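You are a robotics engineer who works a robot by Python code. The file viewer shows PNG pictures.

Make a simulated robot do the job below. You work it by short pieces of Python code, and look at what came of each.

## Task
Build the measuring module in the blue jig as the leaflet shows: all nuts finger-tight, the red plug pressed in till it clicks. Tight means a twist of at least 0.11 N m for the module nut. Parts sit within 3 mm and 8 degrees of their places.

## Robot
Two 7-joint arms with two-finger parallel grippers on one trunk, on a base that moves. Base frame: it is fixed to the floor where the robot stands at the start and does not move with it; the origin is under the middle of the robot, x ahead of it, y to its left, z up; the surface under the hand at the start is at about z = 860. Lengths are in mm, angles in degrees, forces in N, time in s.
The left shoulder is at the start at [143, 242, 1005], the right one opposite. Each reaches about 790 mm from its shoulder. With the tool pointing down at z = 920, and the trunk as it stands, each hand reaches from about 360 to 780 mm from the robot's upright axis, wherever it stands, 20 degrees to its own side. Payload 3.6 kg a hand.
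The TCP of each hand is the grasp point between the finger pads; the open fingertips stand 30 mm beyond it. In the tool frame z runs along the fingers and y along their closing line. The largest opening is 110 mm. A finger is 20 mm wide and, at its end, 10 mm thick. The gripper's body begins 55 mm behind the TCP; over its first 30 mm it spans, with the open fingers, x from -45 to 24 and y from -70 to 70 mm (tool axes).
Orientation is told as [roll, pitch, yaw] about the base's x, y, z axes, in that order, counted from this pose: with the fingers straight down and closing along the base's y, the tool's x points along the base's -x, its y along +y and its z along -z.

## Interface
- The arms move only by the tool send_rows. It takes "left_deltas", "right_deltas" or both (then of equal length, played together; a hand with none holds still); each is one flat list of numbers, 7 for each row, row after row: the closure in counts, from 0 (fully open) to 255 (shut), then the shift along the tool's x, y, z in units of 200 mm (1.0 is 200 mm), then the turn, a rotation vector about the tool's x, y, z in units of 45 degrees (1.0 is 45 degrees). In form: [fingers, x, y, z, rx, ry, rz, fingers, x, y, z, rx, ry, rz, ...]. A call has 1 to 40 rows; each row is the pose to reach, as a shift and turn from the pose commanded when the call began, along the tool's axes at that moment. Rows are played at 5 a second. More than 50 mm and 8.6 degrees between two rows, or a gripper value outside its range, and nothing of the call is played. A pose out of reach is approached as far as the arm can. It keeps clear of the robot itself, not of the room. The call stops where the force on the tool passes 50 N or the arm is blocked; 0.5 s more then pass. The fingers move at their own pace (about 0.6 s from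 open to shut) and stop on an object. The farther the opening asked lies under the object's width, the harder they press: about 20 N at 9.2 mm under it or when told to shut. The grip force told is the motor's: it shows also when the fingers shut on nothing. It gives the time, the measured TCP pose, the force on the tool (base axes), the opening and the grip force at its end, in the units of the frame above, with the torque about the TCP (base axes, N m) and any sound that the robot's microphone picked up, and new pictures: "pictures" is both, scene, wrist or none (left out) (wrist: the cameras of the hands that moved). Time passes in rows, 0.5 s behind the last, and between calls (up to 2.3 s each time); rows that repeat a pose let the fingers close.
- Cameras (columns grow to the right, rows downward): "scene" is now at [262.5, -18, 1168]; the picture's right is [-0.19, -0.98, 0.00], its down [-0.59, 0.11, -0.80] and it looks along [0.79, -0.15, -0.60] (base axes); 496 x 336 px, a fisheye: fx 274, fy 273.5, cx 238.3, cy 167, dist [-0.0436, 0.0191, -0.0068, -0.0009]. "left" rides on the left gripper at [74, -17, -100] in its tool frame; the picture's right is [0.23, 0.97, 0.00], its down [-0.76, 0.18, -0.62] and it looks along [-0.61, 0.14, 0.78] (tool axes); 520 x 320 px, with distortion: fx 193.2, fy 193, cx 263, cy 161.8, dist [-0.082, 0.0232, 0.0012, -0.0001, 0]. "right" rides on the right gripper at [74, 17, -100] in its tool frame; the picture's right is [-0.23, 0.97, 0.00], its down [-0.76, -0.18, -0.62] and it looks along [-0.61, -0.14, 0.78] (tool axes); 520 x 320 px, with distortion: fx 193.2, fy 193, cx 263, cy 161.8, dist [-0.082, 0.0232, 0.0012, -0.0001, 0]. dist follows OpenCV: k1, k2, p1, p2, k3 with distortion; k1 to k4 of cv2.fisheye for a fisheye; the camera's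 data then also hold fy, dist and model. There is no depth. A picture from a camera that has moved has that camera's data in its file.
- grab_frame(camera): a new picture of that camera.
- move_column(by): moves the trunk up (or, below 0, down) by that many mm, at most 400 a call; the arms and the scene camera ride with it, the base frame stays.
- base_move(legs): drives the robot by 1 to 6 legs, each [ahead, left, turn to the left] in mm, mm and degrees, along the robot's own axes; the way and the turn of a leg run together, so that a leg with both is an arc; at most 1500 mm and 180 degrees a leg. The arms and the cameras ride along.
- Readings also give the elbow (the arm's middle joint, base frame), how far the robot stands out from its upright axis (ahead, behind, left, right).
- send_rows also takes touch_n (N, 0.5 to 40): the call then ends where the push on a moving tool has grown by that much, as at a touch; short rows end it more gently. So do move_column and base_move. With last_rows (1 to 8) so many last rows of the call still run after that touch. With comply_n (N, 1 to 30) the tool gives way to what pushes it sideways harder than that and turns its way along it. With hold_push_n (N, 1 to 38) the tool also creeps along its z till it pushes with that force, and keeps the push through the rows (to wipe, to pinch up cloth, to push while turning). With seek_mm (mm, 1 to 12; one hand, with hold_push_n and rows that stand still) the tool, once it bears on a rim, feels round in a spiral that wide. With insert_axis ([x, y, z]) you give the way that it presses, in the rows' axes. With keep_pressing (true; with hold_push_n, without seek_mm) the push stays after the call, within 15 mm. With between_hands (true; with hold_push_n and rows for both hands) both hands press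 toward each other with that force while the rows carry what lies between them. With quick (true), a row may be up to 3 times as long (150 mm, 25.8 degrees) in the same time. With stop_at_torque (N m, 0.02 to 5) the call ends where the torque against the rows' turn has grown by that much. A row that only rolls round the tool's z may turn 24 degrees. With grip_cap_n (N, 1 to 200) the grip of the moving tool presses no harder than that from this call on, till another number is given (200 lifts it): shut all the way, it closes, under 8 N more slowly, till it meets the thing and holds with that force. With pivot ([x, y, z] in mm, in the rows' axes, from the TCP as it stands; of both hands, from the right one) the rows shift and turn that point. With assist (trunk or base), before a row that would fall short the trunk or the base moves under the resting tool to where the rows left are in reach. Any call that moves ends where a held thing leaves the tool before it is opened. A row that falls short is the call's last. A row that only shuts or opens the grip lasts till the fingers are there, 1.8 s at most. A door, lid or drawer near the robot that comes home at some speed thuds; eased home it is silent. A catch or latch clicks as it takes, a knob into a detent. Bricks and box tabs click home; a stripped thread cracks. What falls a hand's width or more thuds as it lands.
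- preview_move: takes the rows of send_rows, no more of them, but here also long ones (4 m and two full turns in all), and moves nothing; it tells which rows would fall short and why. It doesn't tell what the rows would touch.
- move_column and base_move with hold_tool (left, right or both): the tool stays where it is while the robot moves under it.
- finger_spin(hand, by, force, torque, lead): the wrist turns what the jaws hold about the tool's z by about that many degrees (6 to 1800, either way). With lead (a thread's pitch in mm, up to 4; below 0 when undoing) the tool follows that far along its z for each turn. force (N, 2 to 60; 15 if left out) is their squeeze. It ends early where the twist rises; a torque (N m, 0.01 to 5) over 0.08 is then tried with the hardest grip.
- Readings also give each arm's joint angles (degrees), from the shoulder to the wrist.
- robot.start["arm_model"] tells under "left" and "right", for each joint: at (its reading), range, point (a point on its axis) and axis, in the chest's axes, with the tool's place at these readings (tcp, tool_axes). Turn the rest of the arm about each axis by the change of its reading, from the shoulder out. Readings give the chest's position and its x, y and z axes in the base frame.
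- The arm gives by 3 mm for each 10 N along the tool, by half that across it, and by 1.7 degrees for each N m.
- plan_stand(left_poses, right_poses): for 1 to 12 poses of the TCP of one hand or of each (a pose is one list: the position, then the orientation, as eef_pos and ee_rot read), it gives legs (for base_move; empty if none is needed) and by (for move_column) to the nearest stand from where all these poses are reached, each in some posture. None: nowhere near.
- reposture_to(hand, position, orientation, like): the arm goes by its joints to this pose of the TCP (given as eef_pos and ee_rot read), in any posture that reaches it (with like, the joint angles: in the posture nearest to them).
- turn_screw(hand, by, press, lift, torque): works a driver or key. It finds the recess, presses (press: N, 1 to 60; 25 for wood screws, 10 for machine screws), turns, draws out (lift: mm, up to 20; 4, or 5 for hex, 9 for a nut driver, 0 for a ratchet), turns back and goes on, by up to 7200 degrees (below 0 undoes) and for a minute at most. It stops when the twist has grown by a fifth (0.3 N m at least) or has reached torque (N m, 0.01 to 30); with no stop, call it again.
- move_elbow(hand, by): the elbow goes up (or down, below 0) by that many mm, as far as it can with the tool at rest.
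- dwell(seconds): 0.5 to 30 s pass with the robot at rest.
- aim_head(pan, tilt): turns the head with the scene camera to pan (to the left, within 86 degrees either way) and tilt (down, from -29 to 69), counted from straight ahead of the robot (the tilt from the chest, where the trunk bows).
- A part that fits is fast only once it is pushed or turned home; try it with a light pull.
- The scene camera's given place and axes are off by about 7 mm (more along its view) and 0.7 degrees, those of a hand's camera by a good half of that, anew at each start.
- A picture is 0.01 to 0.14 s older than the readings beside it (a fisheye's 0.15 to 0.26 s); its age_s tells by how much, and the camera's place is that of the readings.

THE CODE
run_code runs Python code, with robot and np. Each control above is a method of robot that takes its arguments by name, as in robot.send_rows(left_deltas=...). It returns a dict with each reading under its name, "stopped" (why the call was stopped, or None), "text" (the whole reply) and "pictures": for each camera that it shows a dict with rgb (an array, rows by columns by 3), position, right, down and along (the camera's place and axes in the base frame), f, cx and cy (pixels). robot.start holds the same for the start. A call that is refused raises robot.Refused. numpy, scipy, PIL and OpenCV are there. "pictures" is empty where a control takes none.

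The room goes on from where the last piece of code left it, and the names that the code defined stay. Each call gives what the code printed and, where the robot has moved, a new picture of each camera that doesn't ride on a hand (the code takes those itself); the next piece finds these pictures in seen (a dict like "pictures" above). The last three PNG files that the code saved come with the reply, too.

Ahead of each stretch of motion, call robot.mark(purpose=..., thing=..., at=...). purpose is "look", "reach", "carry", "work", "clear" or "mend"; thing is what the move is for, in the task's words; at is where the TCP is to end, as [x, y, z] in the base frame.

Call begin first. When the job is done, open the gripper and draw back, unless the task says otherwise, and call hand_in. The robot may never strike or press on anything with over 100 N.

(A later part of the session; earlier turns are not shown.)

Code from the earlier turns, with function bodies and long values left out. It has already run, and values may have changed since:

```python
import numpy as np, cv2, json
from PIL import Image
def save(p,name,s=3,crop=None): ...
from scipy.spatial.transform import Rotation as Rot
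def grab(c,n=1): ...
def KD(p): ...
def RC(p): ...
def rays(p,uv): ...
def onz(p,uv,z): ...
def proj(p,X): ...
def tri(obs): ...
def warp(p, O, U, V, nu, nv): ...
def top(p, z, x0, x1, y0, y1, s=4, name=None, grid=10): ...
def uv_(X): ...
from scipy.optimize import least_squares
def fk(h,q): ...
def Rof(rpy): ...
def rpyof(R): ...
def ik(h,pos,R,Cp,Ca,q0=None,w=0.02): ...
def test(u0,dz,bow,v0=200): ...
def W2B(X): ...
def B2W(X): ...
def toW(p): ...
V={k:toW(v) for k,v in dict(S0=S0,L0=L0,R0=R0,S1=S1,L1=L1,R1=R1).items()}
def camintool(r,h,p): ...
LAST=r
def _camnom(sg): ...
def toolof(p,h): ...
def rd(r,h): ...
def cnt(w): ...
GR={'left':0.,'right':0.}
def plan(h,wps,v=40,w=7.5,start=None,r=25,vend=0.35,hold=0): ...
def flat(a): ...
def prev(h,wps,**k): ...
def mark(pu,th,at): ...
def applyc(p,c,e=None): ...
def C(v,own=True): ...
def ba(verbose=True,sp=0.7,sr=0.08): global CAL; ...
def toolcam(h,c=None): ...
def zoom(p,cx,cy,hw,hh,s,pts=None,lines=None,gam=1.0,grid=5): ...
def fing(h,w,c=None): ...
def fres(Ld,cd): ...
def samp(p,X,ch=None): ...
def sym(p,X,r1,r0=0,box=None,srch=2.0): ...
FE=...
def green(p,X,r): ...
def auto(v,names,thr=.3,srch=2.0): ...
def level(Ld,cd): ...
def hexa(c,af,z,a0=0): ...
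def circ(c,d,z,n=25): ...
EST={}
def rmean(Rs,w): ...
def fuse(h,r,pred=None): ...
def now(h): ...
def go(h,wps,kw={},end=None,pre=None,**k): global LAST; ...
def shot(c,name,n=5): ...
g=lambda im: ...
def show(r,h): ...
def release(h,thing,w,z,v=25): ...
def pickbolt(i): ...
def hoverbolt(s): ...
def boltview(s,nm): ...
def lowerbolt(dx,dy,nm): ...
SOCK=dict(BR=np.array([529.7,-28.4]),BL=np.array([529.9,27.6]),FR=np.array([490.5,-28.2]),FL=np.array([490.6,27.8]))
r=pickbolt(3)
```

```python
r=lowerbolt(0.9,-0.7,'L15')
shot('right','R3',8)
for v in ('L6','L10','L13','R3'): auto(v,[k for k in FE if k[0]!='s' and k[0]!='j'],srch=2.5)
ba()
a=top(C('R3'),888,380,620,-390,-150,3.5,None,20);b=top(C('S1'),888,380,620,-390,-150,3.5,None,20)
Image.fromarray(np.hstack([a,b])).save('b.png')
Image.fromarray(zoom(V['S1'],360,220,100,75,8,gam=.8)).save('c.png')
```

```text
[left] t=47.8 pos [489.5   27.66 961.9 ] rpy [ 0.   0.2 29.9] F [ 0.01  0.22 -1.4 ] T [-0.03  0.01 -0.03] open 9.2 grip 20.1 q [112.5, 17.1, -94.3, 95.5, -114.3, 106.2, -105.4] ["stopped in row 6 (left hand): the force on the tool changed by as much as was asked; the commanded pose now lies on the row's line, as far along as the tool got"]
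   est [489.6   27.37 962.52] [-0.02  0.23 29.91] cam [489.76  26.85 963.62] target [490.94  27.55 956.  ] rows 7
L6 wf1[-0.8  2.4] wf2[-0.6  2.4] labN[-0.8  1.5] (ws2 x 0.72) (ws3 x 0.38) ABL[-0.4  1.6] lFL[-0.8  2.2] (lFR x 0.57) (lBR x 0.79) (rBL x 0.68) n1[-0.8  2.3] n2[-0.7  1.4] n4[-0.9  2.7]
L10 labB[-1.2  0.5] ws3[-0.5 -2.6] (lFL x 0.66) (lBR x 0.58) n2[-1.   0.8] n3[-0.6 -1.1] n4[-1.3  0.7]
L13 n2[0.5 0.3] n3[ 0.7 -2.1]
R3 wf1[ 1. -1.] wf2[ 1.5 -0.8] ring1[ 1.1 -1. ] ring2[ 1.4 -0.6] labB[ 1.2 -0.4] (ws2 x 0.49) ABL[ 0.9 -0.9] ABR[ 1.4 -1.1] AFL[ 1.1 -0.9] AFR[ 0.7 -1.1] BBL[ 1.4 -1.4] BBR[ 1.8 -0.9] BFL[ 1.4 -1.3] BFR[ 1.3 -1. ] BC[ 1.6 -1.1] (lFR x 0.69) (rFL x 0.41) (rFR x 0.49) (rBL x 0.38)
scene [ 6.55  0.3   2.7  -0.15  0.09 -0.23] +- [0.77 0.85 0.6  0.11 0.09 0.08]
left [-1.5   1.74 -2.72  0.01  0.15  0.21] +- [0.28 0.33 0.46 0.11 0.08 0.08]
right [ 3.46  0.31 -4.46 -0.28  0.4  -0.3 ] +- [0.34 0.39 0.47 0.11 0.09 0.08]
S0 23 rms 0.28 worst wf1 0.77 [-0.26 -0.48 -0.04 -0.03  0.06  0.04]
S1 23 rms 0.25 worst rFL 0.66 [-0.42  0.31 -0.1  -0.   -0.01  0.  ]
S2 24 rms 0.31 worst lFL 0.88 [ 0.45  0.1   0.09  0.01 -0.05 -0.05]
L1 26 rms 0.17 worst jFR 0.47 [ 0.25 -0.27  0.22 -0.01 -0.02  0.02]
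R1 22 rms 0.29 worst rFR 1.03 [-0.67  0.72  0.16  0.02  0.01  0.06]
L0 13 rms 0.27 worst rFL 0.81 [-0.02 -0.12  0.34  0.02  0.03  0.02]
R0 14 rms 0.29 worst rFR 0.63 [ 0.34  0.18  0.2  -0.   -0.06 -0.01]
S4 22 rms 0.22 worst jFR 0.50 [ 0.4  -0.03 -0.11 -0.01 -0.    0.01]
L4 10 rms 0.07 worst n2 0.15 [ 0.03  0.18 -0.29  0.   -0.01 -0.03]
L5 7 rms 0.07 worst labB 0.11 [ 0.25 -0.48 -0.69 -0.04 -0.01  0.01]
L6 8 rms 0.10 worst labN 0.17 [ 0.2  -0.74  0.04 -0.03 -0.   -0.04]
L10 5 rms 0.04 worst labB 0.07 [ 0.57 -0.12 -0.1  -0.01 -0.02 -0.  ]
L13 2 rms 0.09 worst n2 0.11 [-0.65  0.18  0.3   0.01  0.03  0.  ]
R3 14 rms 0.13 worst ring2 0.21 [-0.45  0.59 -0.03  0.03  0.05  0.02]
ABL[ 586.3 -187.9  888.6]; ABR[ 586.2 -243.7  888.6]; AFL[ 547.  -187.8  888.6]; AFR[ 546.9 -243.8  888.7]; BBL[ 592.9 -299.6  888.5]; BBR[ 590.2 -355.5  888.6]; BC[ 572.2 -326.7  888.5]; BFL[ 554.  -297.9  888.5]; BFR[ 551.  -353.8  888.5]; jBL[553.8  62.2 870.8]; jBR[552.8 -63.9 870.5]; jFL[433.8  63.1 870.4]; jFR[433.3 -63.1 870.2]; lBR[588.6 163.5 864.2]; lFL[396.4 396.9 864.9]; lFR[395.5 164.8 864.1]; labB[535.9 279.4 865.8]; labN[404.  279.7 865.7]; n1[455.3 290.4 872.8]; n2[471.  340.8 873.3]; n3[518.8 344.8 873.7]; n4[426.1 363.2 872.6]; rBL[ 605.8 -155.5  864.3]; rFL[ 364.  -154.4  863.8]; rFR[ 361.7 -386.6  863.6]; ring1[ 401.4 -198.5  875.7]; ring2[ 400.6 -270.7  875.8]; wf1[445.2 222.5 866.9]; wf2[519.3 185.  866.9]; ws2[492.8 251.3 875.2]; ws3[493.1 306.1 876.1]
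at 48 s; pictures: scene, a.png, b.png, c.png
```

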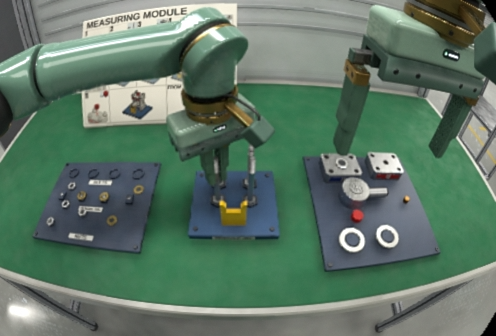

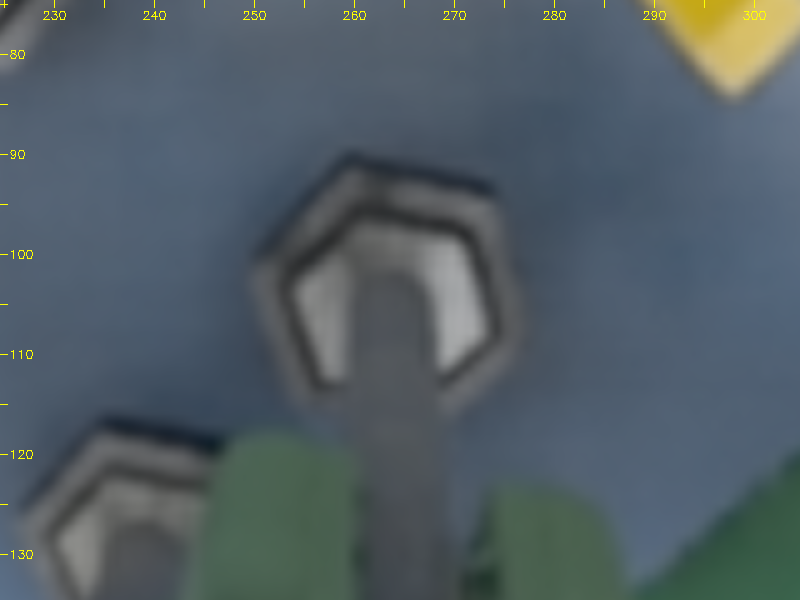

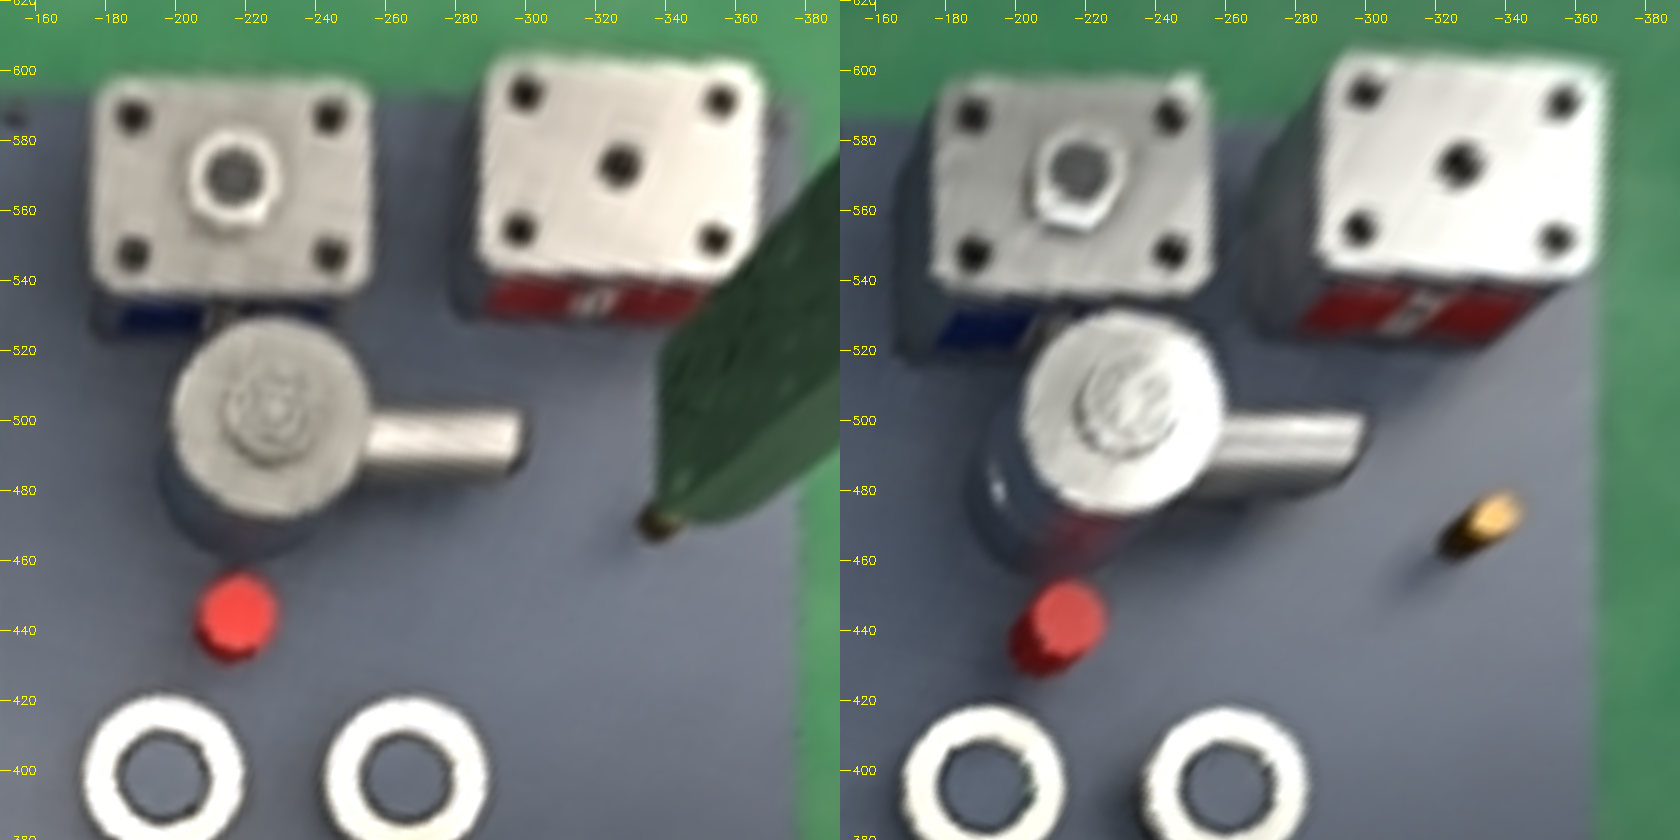

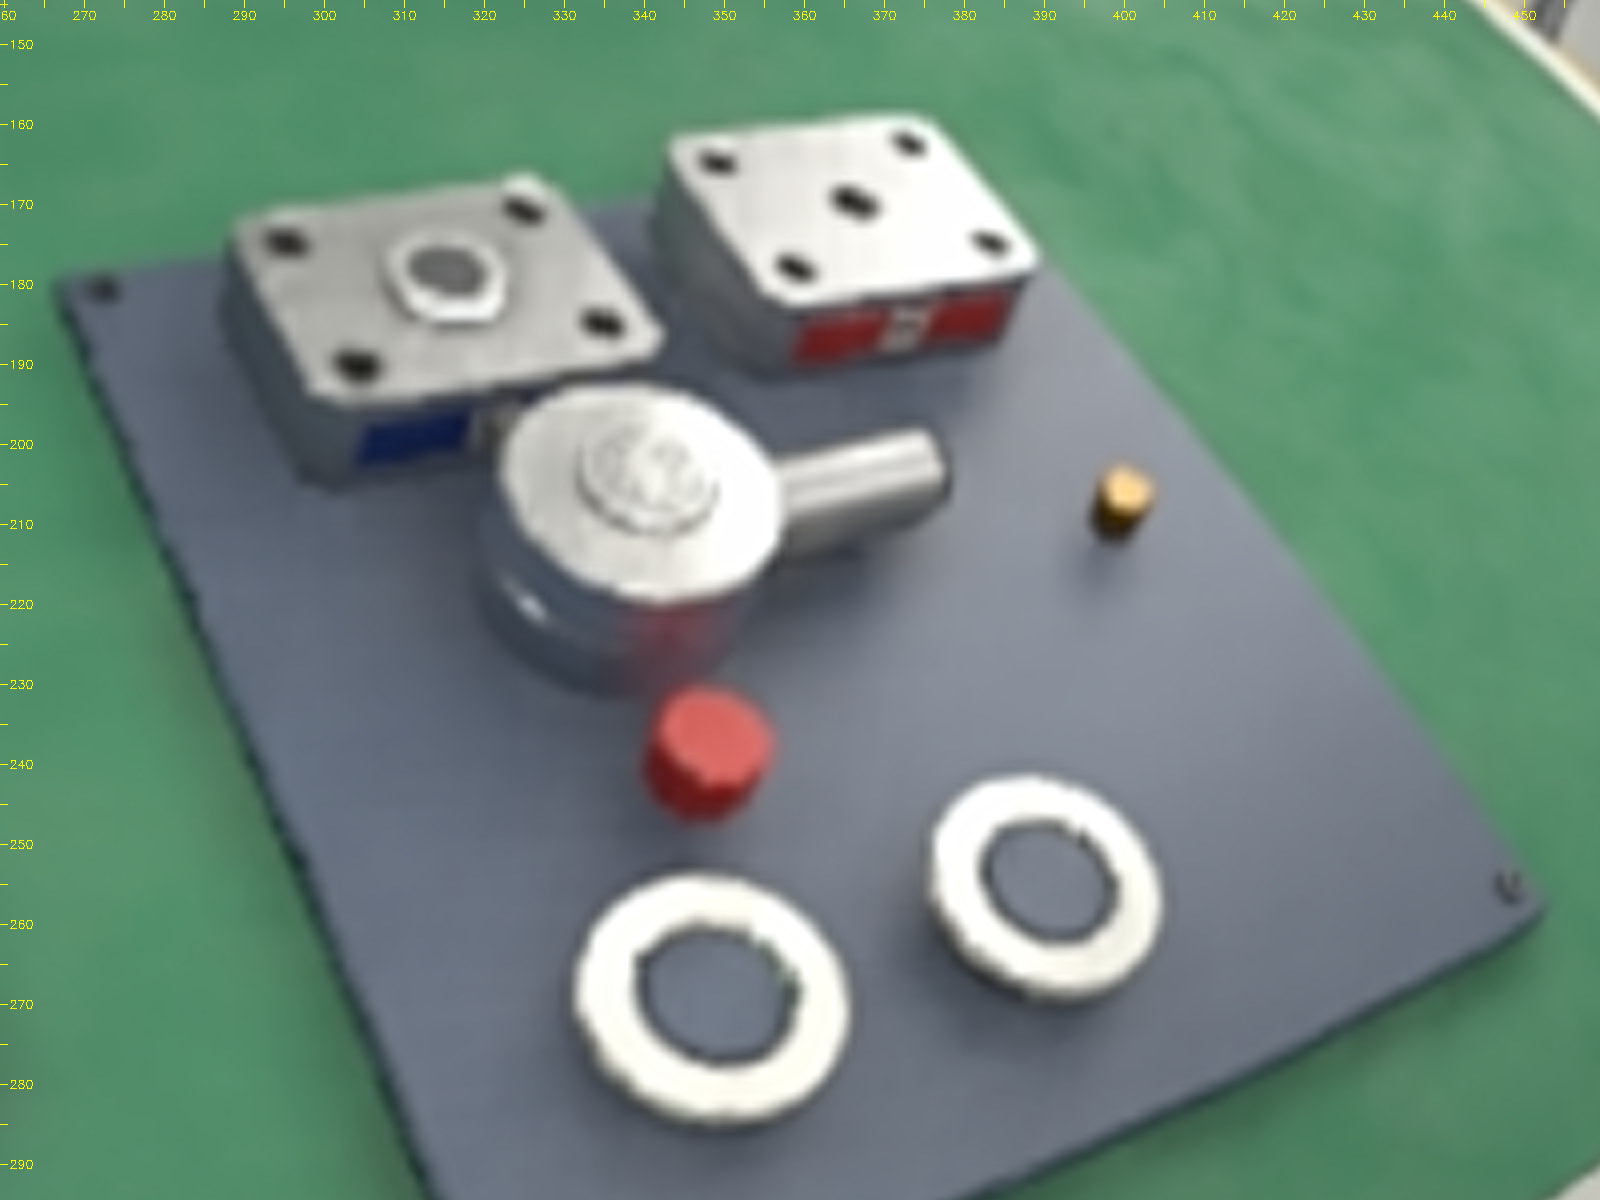

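```python
release('left','bolt',26,1022)
shot('left','L16',8);shot('scene','S5',8);shot('right','R4',8)
L=[];p=C('L16')
for s in SOCK: L+=[proj(p,hexa(SOCK[s],25.5,875.5)),proj(p,circ(SOCK[s],9,976.4))]
Image.fromarray(zoom(p,250,125,65,60,11,lines=L,gam=.7)).save('a.png')
p=C('S5');L=[]
for s in SOCK: L+=[proj(p,hexa(SOCK[s],25.5,875.5)),proj(p,circ(SOCK[s],9,976.4))]
Image.fromarray(zoom(p,235,180,45,55,12,lines=L,gam=.8)).save('b.png')
```

```text
[left] t=49.9 pos [ 490.73   25.79 1020.  ] rpy [ 0.   0.2 29.9] F [-1.02  0.11 -0.7 ] T [0.01 0.01 0.01] open 26.0 grip 0.0 q [119.3, 16.3, -92.6, 92.5, -110.1, 111.3, -109.8] []
   est [ 490.37   26.62 1021.25] [-0.02  0.24 29.9 ] cam [ 491.72   26.19 1021.56] target [ 489.6    27.37 1022.  ] rows 5
at 50 s; pictures: scene, a.png, b.png
```

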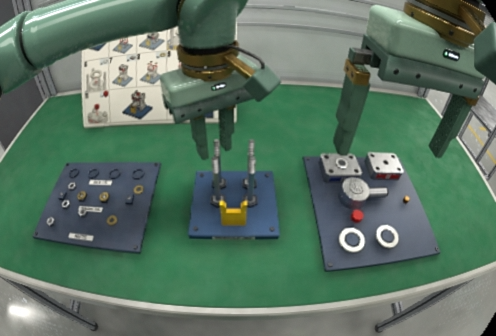

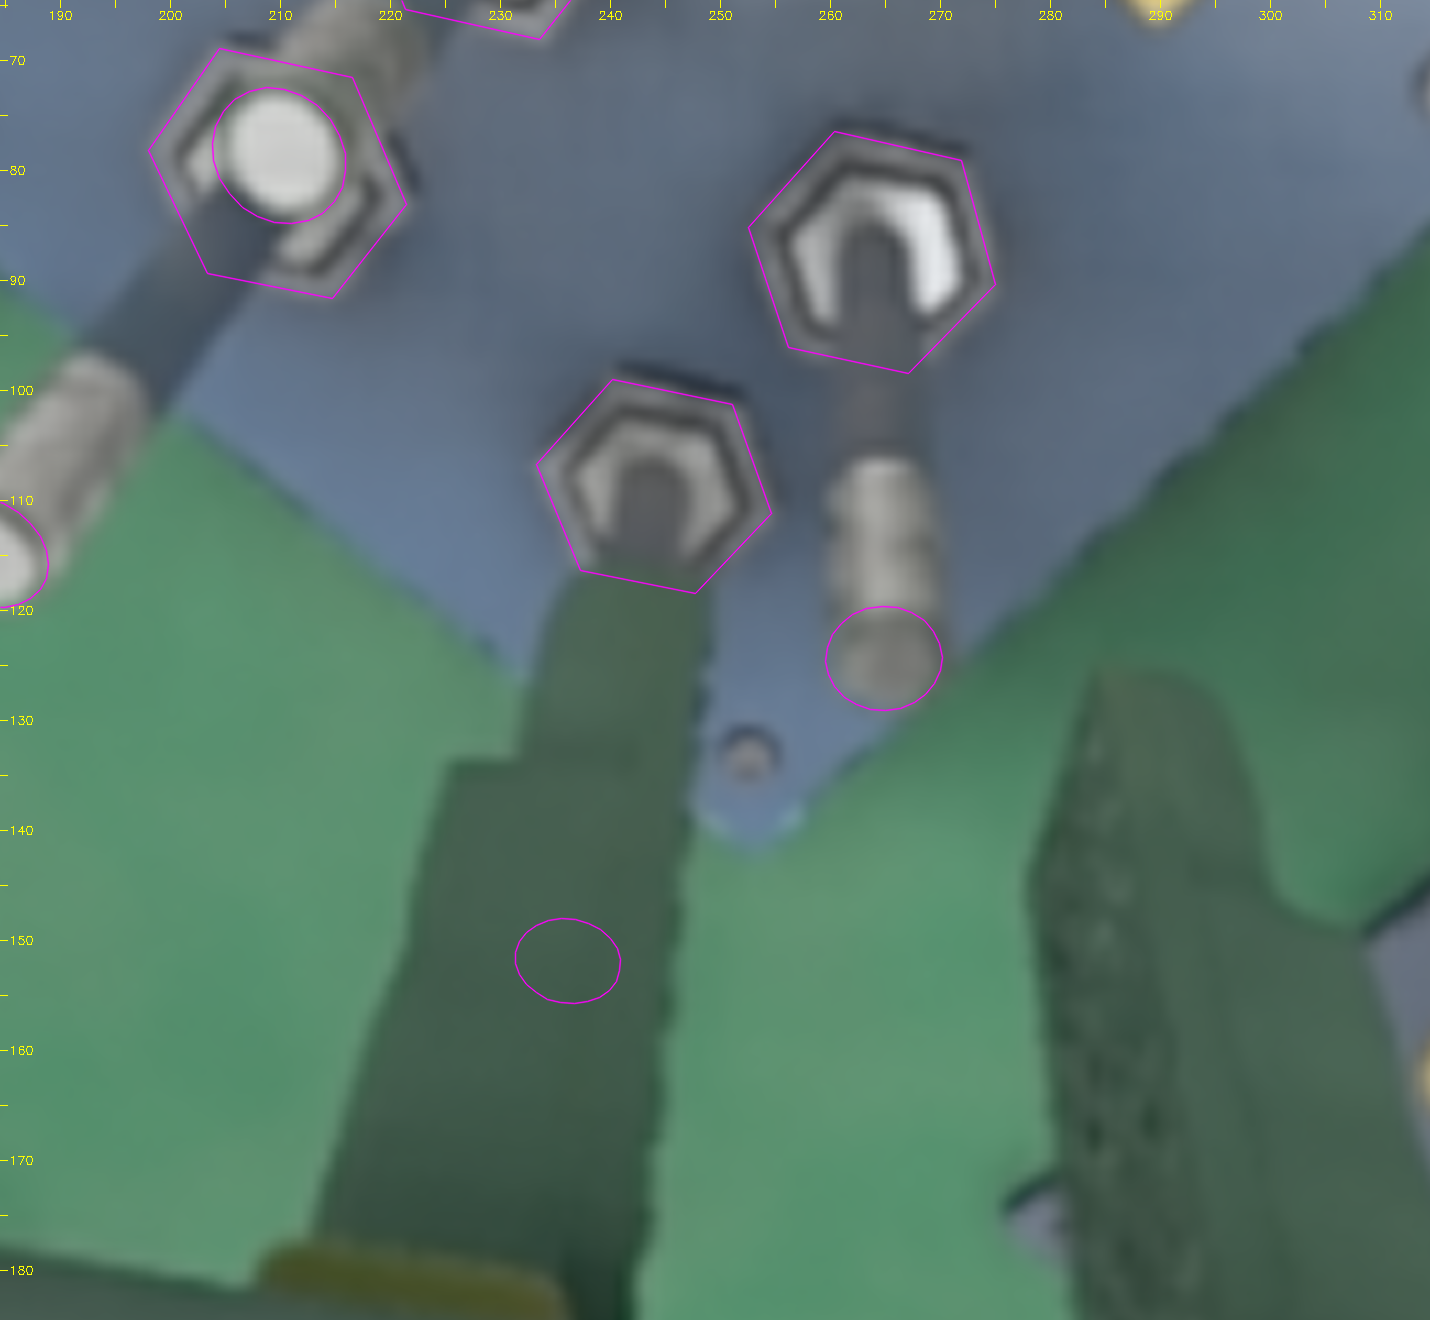

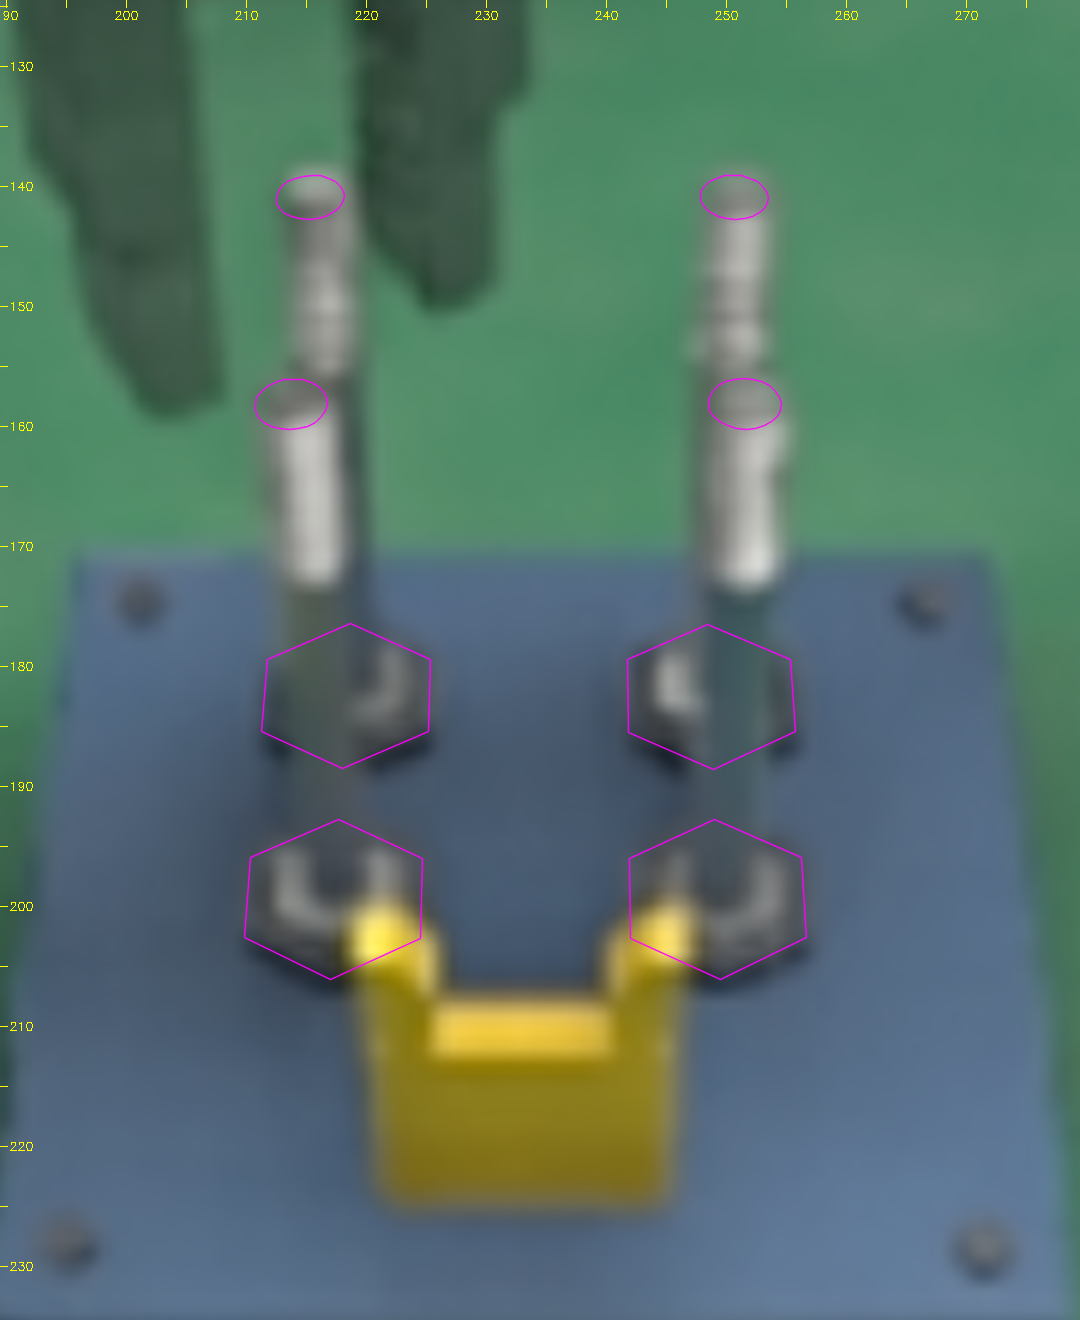

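```python
JC=np.array([510.2,-0.3]);JYAW=-0.25
def go2(wl,wr,kw={},**k):
    global LAST
    a,oa=plan('left',wl,**k);b,ob=plan('right',wr,**k);n=max(len(a),len(b))
    a=np.vstack([a]+[a[-1]]*(n-len(a)));b=np.vstack([b]+[b[-1]]*(n-len(b)))
    r=robot.send_rows(left_deltas=flat(a),right_deltas=flat(b),**kw);LAST=r
    for h,rows,out in (('left',a,oa),('right',b,ob)):
        GR[h]=float(rows[-1][0]);show(r,h);fuse(h,r,None if r['stopped'] else out[-1][:2]);print('   est',EST[h][0],rpyof(EST[h][1]),'target',out[-1][0])
    return r
PA=np.array([566.6,-215.8])
prev('right',[((*PA,945),(0,0,0),94),((*PA,910),(0,0,0),94),((*PA,1040),(0,0,0),94),((*JC,1040),(0,0,0),94),((*JC,922),(0,0,0),94)],v=200,w=60)
prev('right',[((401.4,-198.5,960),(0,0,-90),60),((401.4,-198.5,898),(0,0,-90),60),((400.6,-270.7,898),(0,0,-90),60),((497,-226,910),(0,0,-90),60),((*JC,1040),(0,0,-180),94),((*JC,940),(0,0,-180),94)],v=200,w=60)
prev('left',[((492.8,251.3,1000),(0,0,5),34),((492.8,251.3,900),(0,0,5),34),((493,306,900),(0,0,8),34)],v=200,w=60)
```

```text
6 rows right hand would fall short: row 5, 6 (row 5: the arm would meet the other arm; short by 75.0 mm and 0.0 degrees; the last pose is in reach with the trunk moved by 150.0 mm; with assist the robot looks for a place from which the rows are in reach)
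6 rows right hand would fall short: row 5, 6 (row 5: the arm would meet the other arm; short by 71.0 mm and 28.0 degrees; the last pose is in reach with the trunk moved by 150.0 mm; with assist the robot looks for a place from which the rows are in reach)
4 rows every row is in reach
at 50 s; pictures: scene
```

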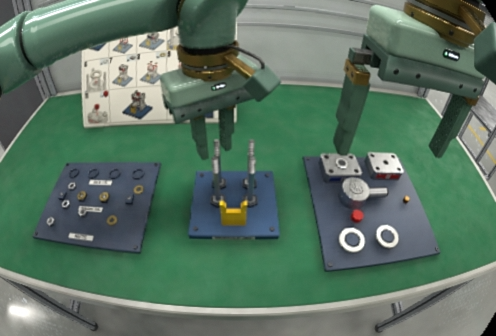

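```python
mark('reach','plate with the blue label',(*PA,911))
go2([((492.8,251.3,990),(0,0,5),34)],[((*PA,985),(0,0,0),94),((*PA,945),(0,0,0),94,25)])
shot('right','R5',8);shot('left','L17',8)
save(V['R5'],'a.png',3)
auto('R5',[k for k in FE if k[0] in 'AB' or k[:4]=='ring']);auto('L17',['wf1','wf2','labN','labB','ws2','ws3','n1','n2','n3','n4'])
top(C('R5'),888.6,420,620,-380,-150,6,'b.png',10)
```

```text
[left] t=53.0 pos [493.26 252.72 992.  ] rpy [ 0.1 -0.4  5.3] F [ 0.12 -0.28 -0.5 ] T [-0.   -0.02  0.02] open 34.0 grip 0.0 q [124.1, 52.4, -104.2, 108.6, -111.6, 107.6, -154.1] []
   est [493.16 251.86 991.06] [ 0.03 -0.19  5.16] target [492.8 251.3 990. ]
[right] t=53.0 pos [ 565.59 -215.32  946.3 ] rpy [ 0.1 -0.1 -0.1] F [-0.24 -0.21 -1.1 ] T [ 0.01  0.04 -0.03] open 94.3 grip 0.1 q [114.5, 38.2, -102.6, 89.0, -112.5, 102.1, -162.7] []
   est [ 566.04 -215.54  945.58] [ 0.07 -0.07 -0.09] target [ 566.6 -215.8  945. ]
R5 ABL[-1.2 -0.7] ABR[-0.8 -1. ] AFL[-0.7 -1.1] (AFR x 0.45) BBR[-0.2 -1.2] BFL[-0.7 -0.9] BFR[-0.2 -1.2] BC[-0.5 -1.1]
L17 wf1[-1.4 -0.9] wf2[-1.4 -1.3] (labB x 0.22) (ws2 x 0.48) (ws3 x 0.32) n1[-1.3 -0.5] n2[-1.4 -0.5] n3[-1.4 -0.6] n4[-1.3 -0.3]
at 53 s; pictures: scene, a.png, b.png
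```

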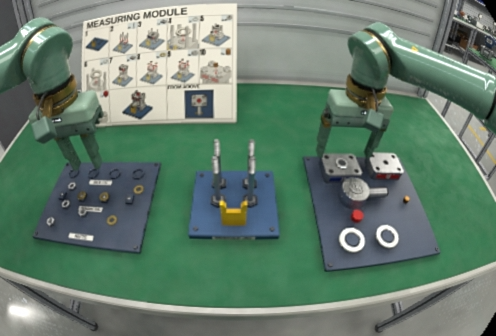

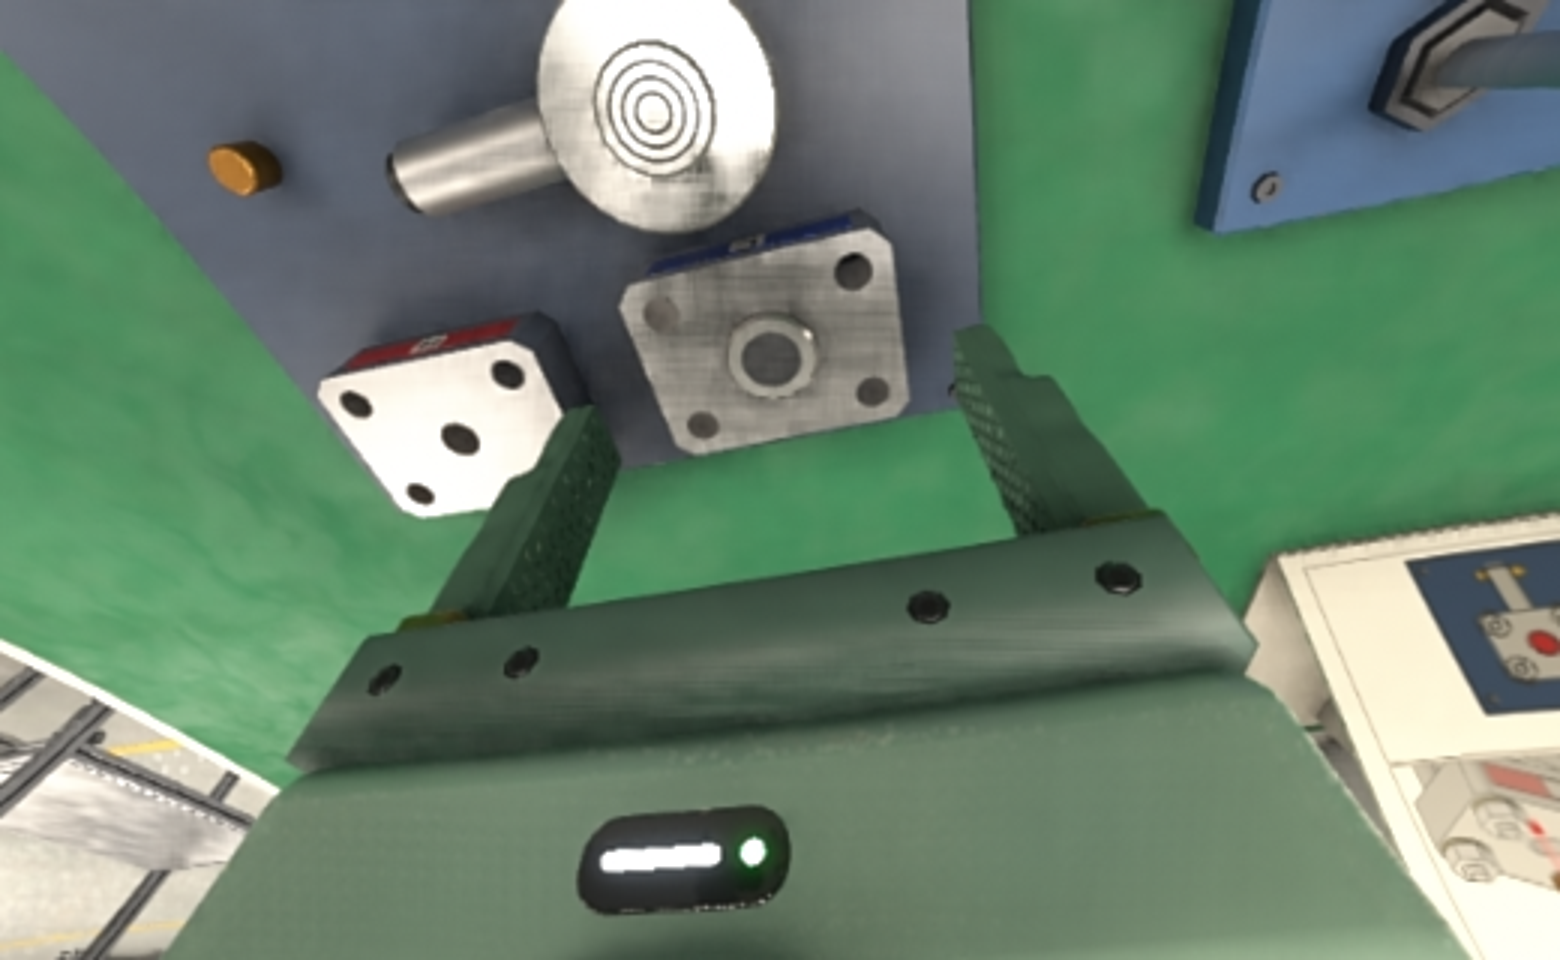

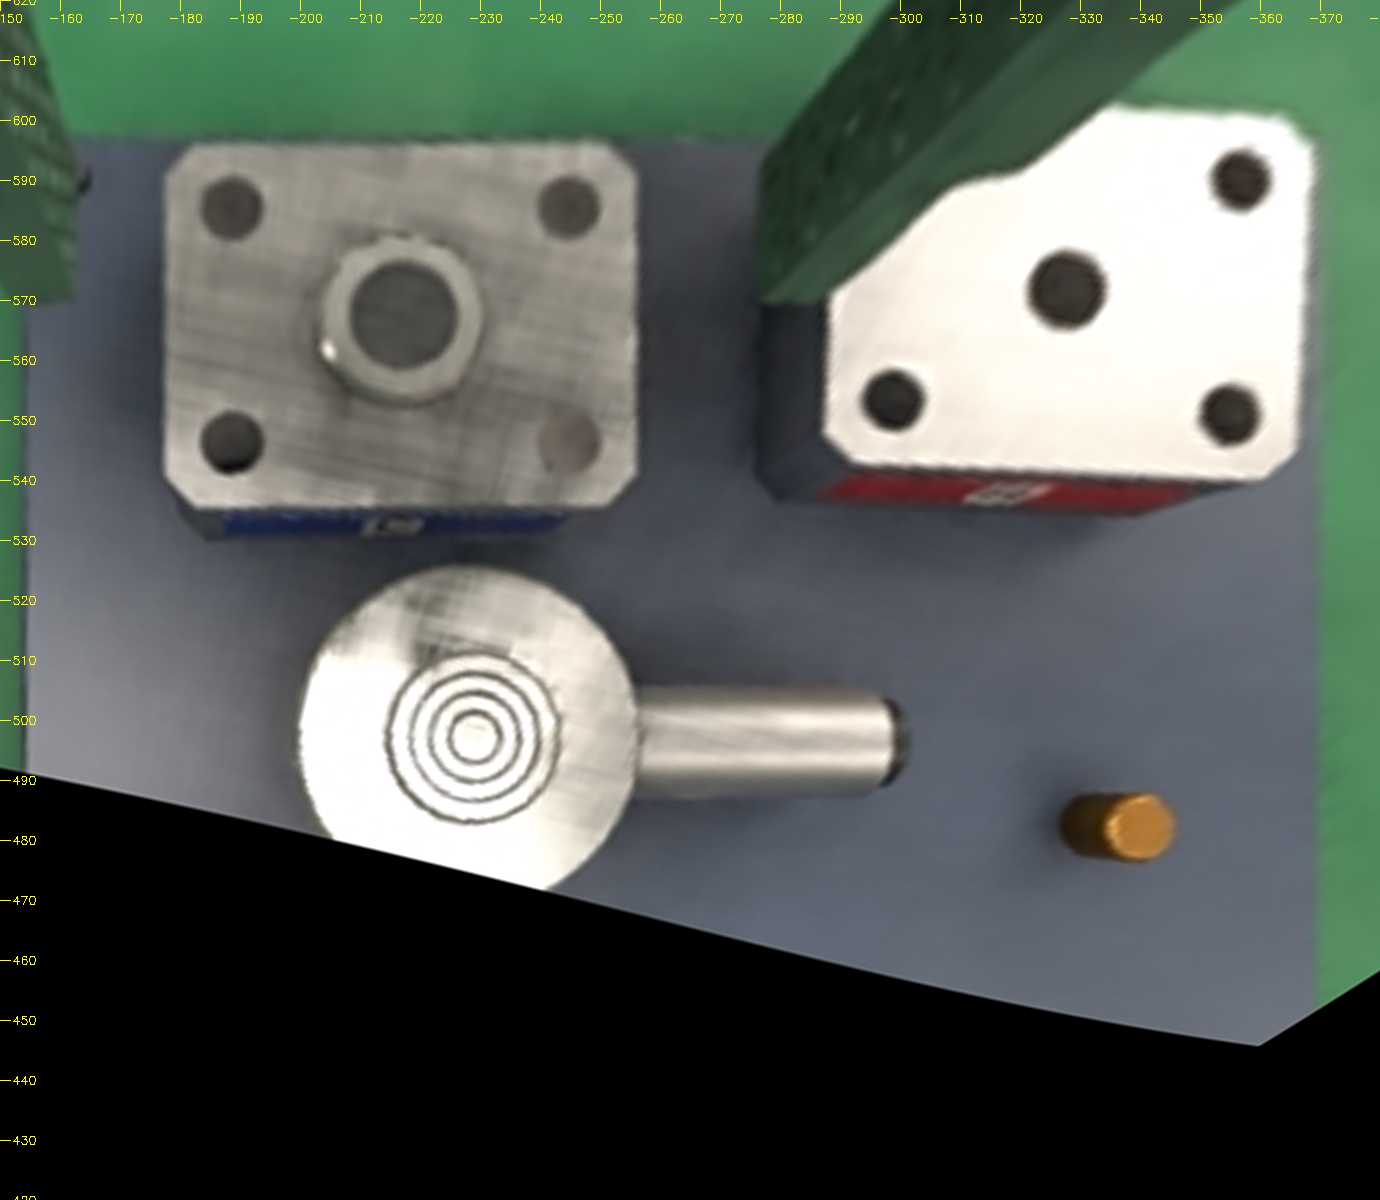

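```python
PA=np.array([565.8,-216.7])
mark('reach','plate with the blue label',(*PA,910.5))
go('right',[((*PA,910.3),(0,0,0),90,15)],end=0)
shot('right','R6',8)
def platefit(v,z0,yaw0,c0,holes=('BL','BR','FL','FR')):
    p=C(v);Rz=Rot.from_euler('z',yaw0,degrees=True).as_matrix();off=dict(BL=(19.6,28),BR=(19.6,-28),FL=(-19.6,28),FR=(-19.6,-28));uv=[];Q=[]
    for k in holes:
        X=np.r_[c0,z0]+Rz@np.r_[off[k],0];Y,c=sym(p,X,r1=7.5,srch=2.5);print(k,Y,round(c,2),end='; ')
        if c<.45: uv.append(proj(p,Y)[0]);Q.append(np.r_[off[k],0])
    Q=np.array(Q);uv=np.array(uv)
    s=least_squares(lambda x:np.r_[(proj(p,x[:3]+Q@Rot.from_euler('z',x[3],degrees=True).as_matrix().T)-uv).ravel()/.2,(x[2]-z0)/.7],[*c0,z0,yaw0])
    print('\nplate',s.x,'res',np.abs(s.fun).max());return s.x
x=platefit('R6',888.6,0,PA)
top(C('R6'),888.6,510,620,-290,-140,8,'a.png',10)
```

```text
[right] t=54.9 pos [ 564.96 -216.13  911.  ] rpy [0.1 0.  0.4] F [-1.13 -0.92  0.4 ] T [0.14 0.03 0.05] open 77.5 grip 20.0 q [110.6, 38.3, -103.2, 89.1, -113.6, 98.3, -161.3] []
   est [ 565.36 -216.36  910.62] [0.06 0.03 0.19] cam [ 564.93 -215.89  910.77] target [ 565.8 -216.7  910.3] rows 6
BL [ 585.65 -188.41  888.6 ] 0.04; BR [ 585.66 -244.55  888.6 ] 0.03; FL [ 546.86 -188.54  888.6 ] 0.26; FR [ 548.96 -245.19  888.6 ] 0.56; 
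plate [ 566.37 -216.52  888.35   -0.11] res 1.0579154330956442
at 55 s; pictures: scene, a.png
```

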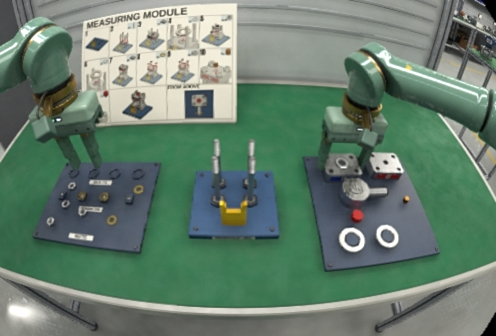

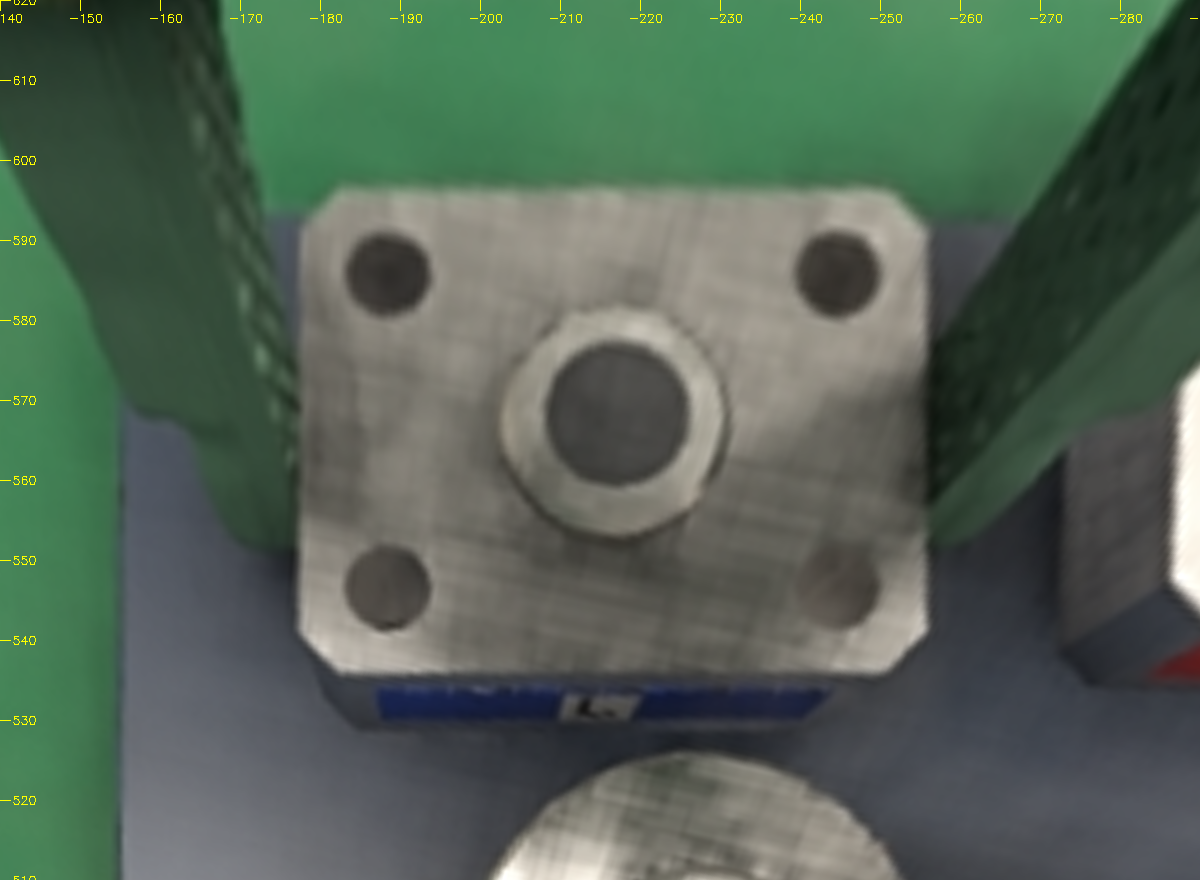

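```python
t=EST['right'][0];tg=JC-[1.0,-0.15]
mark('carry','plate with the blue label',(*tg,923))
go('right',[((t[0],t[1],930),None,None,15),((t[0]-3,t[1]+8,1000),None,None,35),((525,-100,1046),None,None,35),((*tg,1046),(0,0,0.05),None,30),((*tg,1029),(0,0,0.05),None,10)],r=20)
shot('right','R7',8);shot('scene','S6',8)
save(V['R7'],'a.png',3)
t=EST['right'][0];x=platefit('R7',t[2]-22.2,0,t[:2]+[1,-.15])
top(C('R7'),875.5,420,570,-80,80,8,'b.png',10)
Image.fromarray(zoom(V['S6'],235,160,45,60,10,gam=.8)).save('c.png')
```

```text
[right] t=58.5 pos [ 508.24    1.18 1028.9 ] rpy [-0.3  0.2 -0.2] F [ 0.13 -0.05 -6.5 ] T [0.03 0.04 0.  ] open 77.5 grip 20.6 q [120.6, 9.1, -94.2, 82.4, -108.6, 111.5, -143.8] []
   est [ 508.87    0.63 1028.81] [-0.15  0.11 -0.08] cam [ 509.12    1.65 1028.15] target [ 509.2    -0.15 1029.  ] rows 13
BL [ 529.24   28.42 1006.61] 0.04; BR [ 529.27  -27.92 1006.61] 0.02; FL [ 490.48   28.49 1006.61] 0.1; FR [ 490.42  -27.54 1006.61] 0.27; 
plate [ 509.95    0.37 1006.51   -0.16] res 1.7682470930992622
at 59 s; pictures: scene, a.png, b.png, c.png
```

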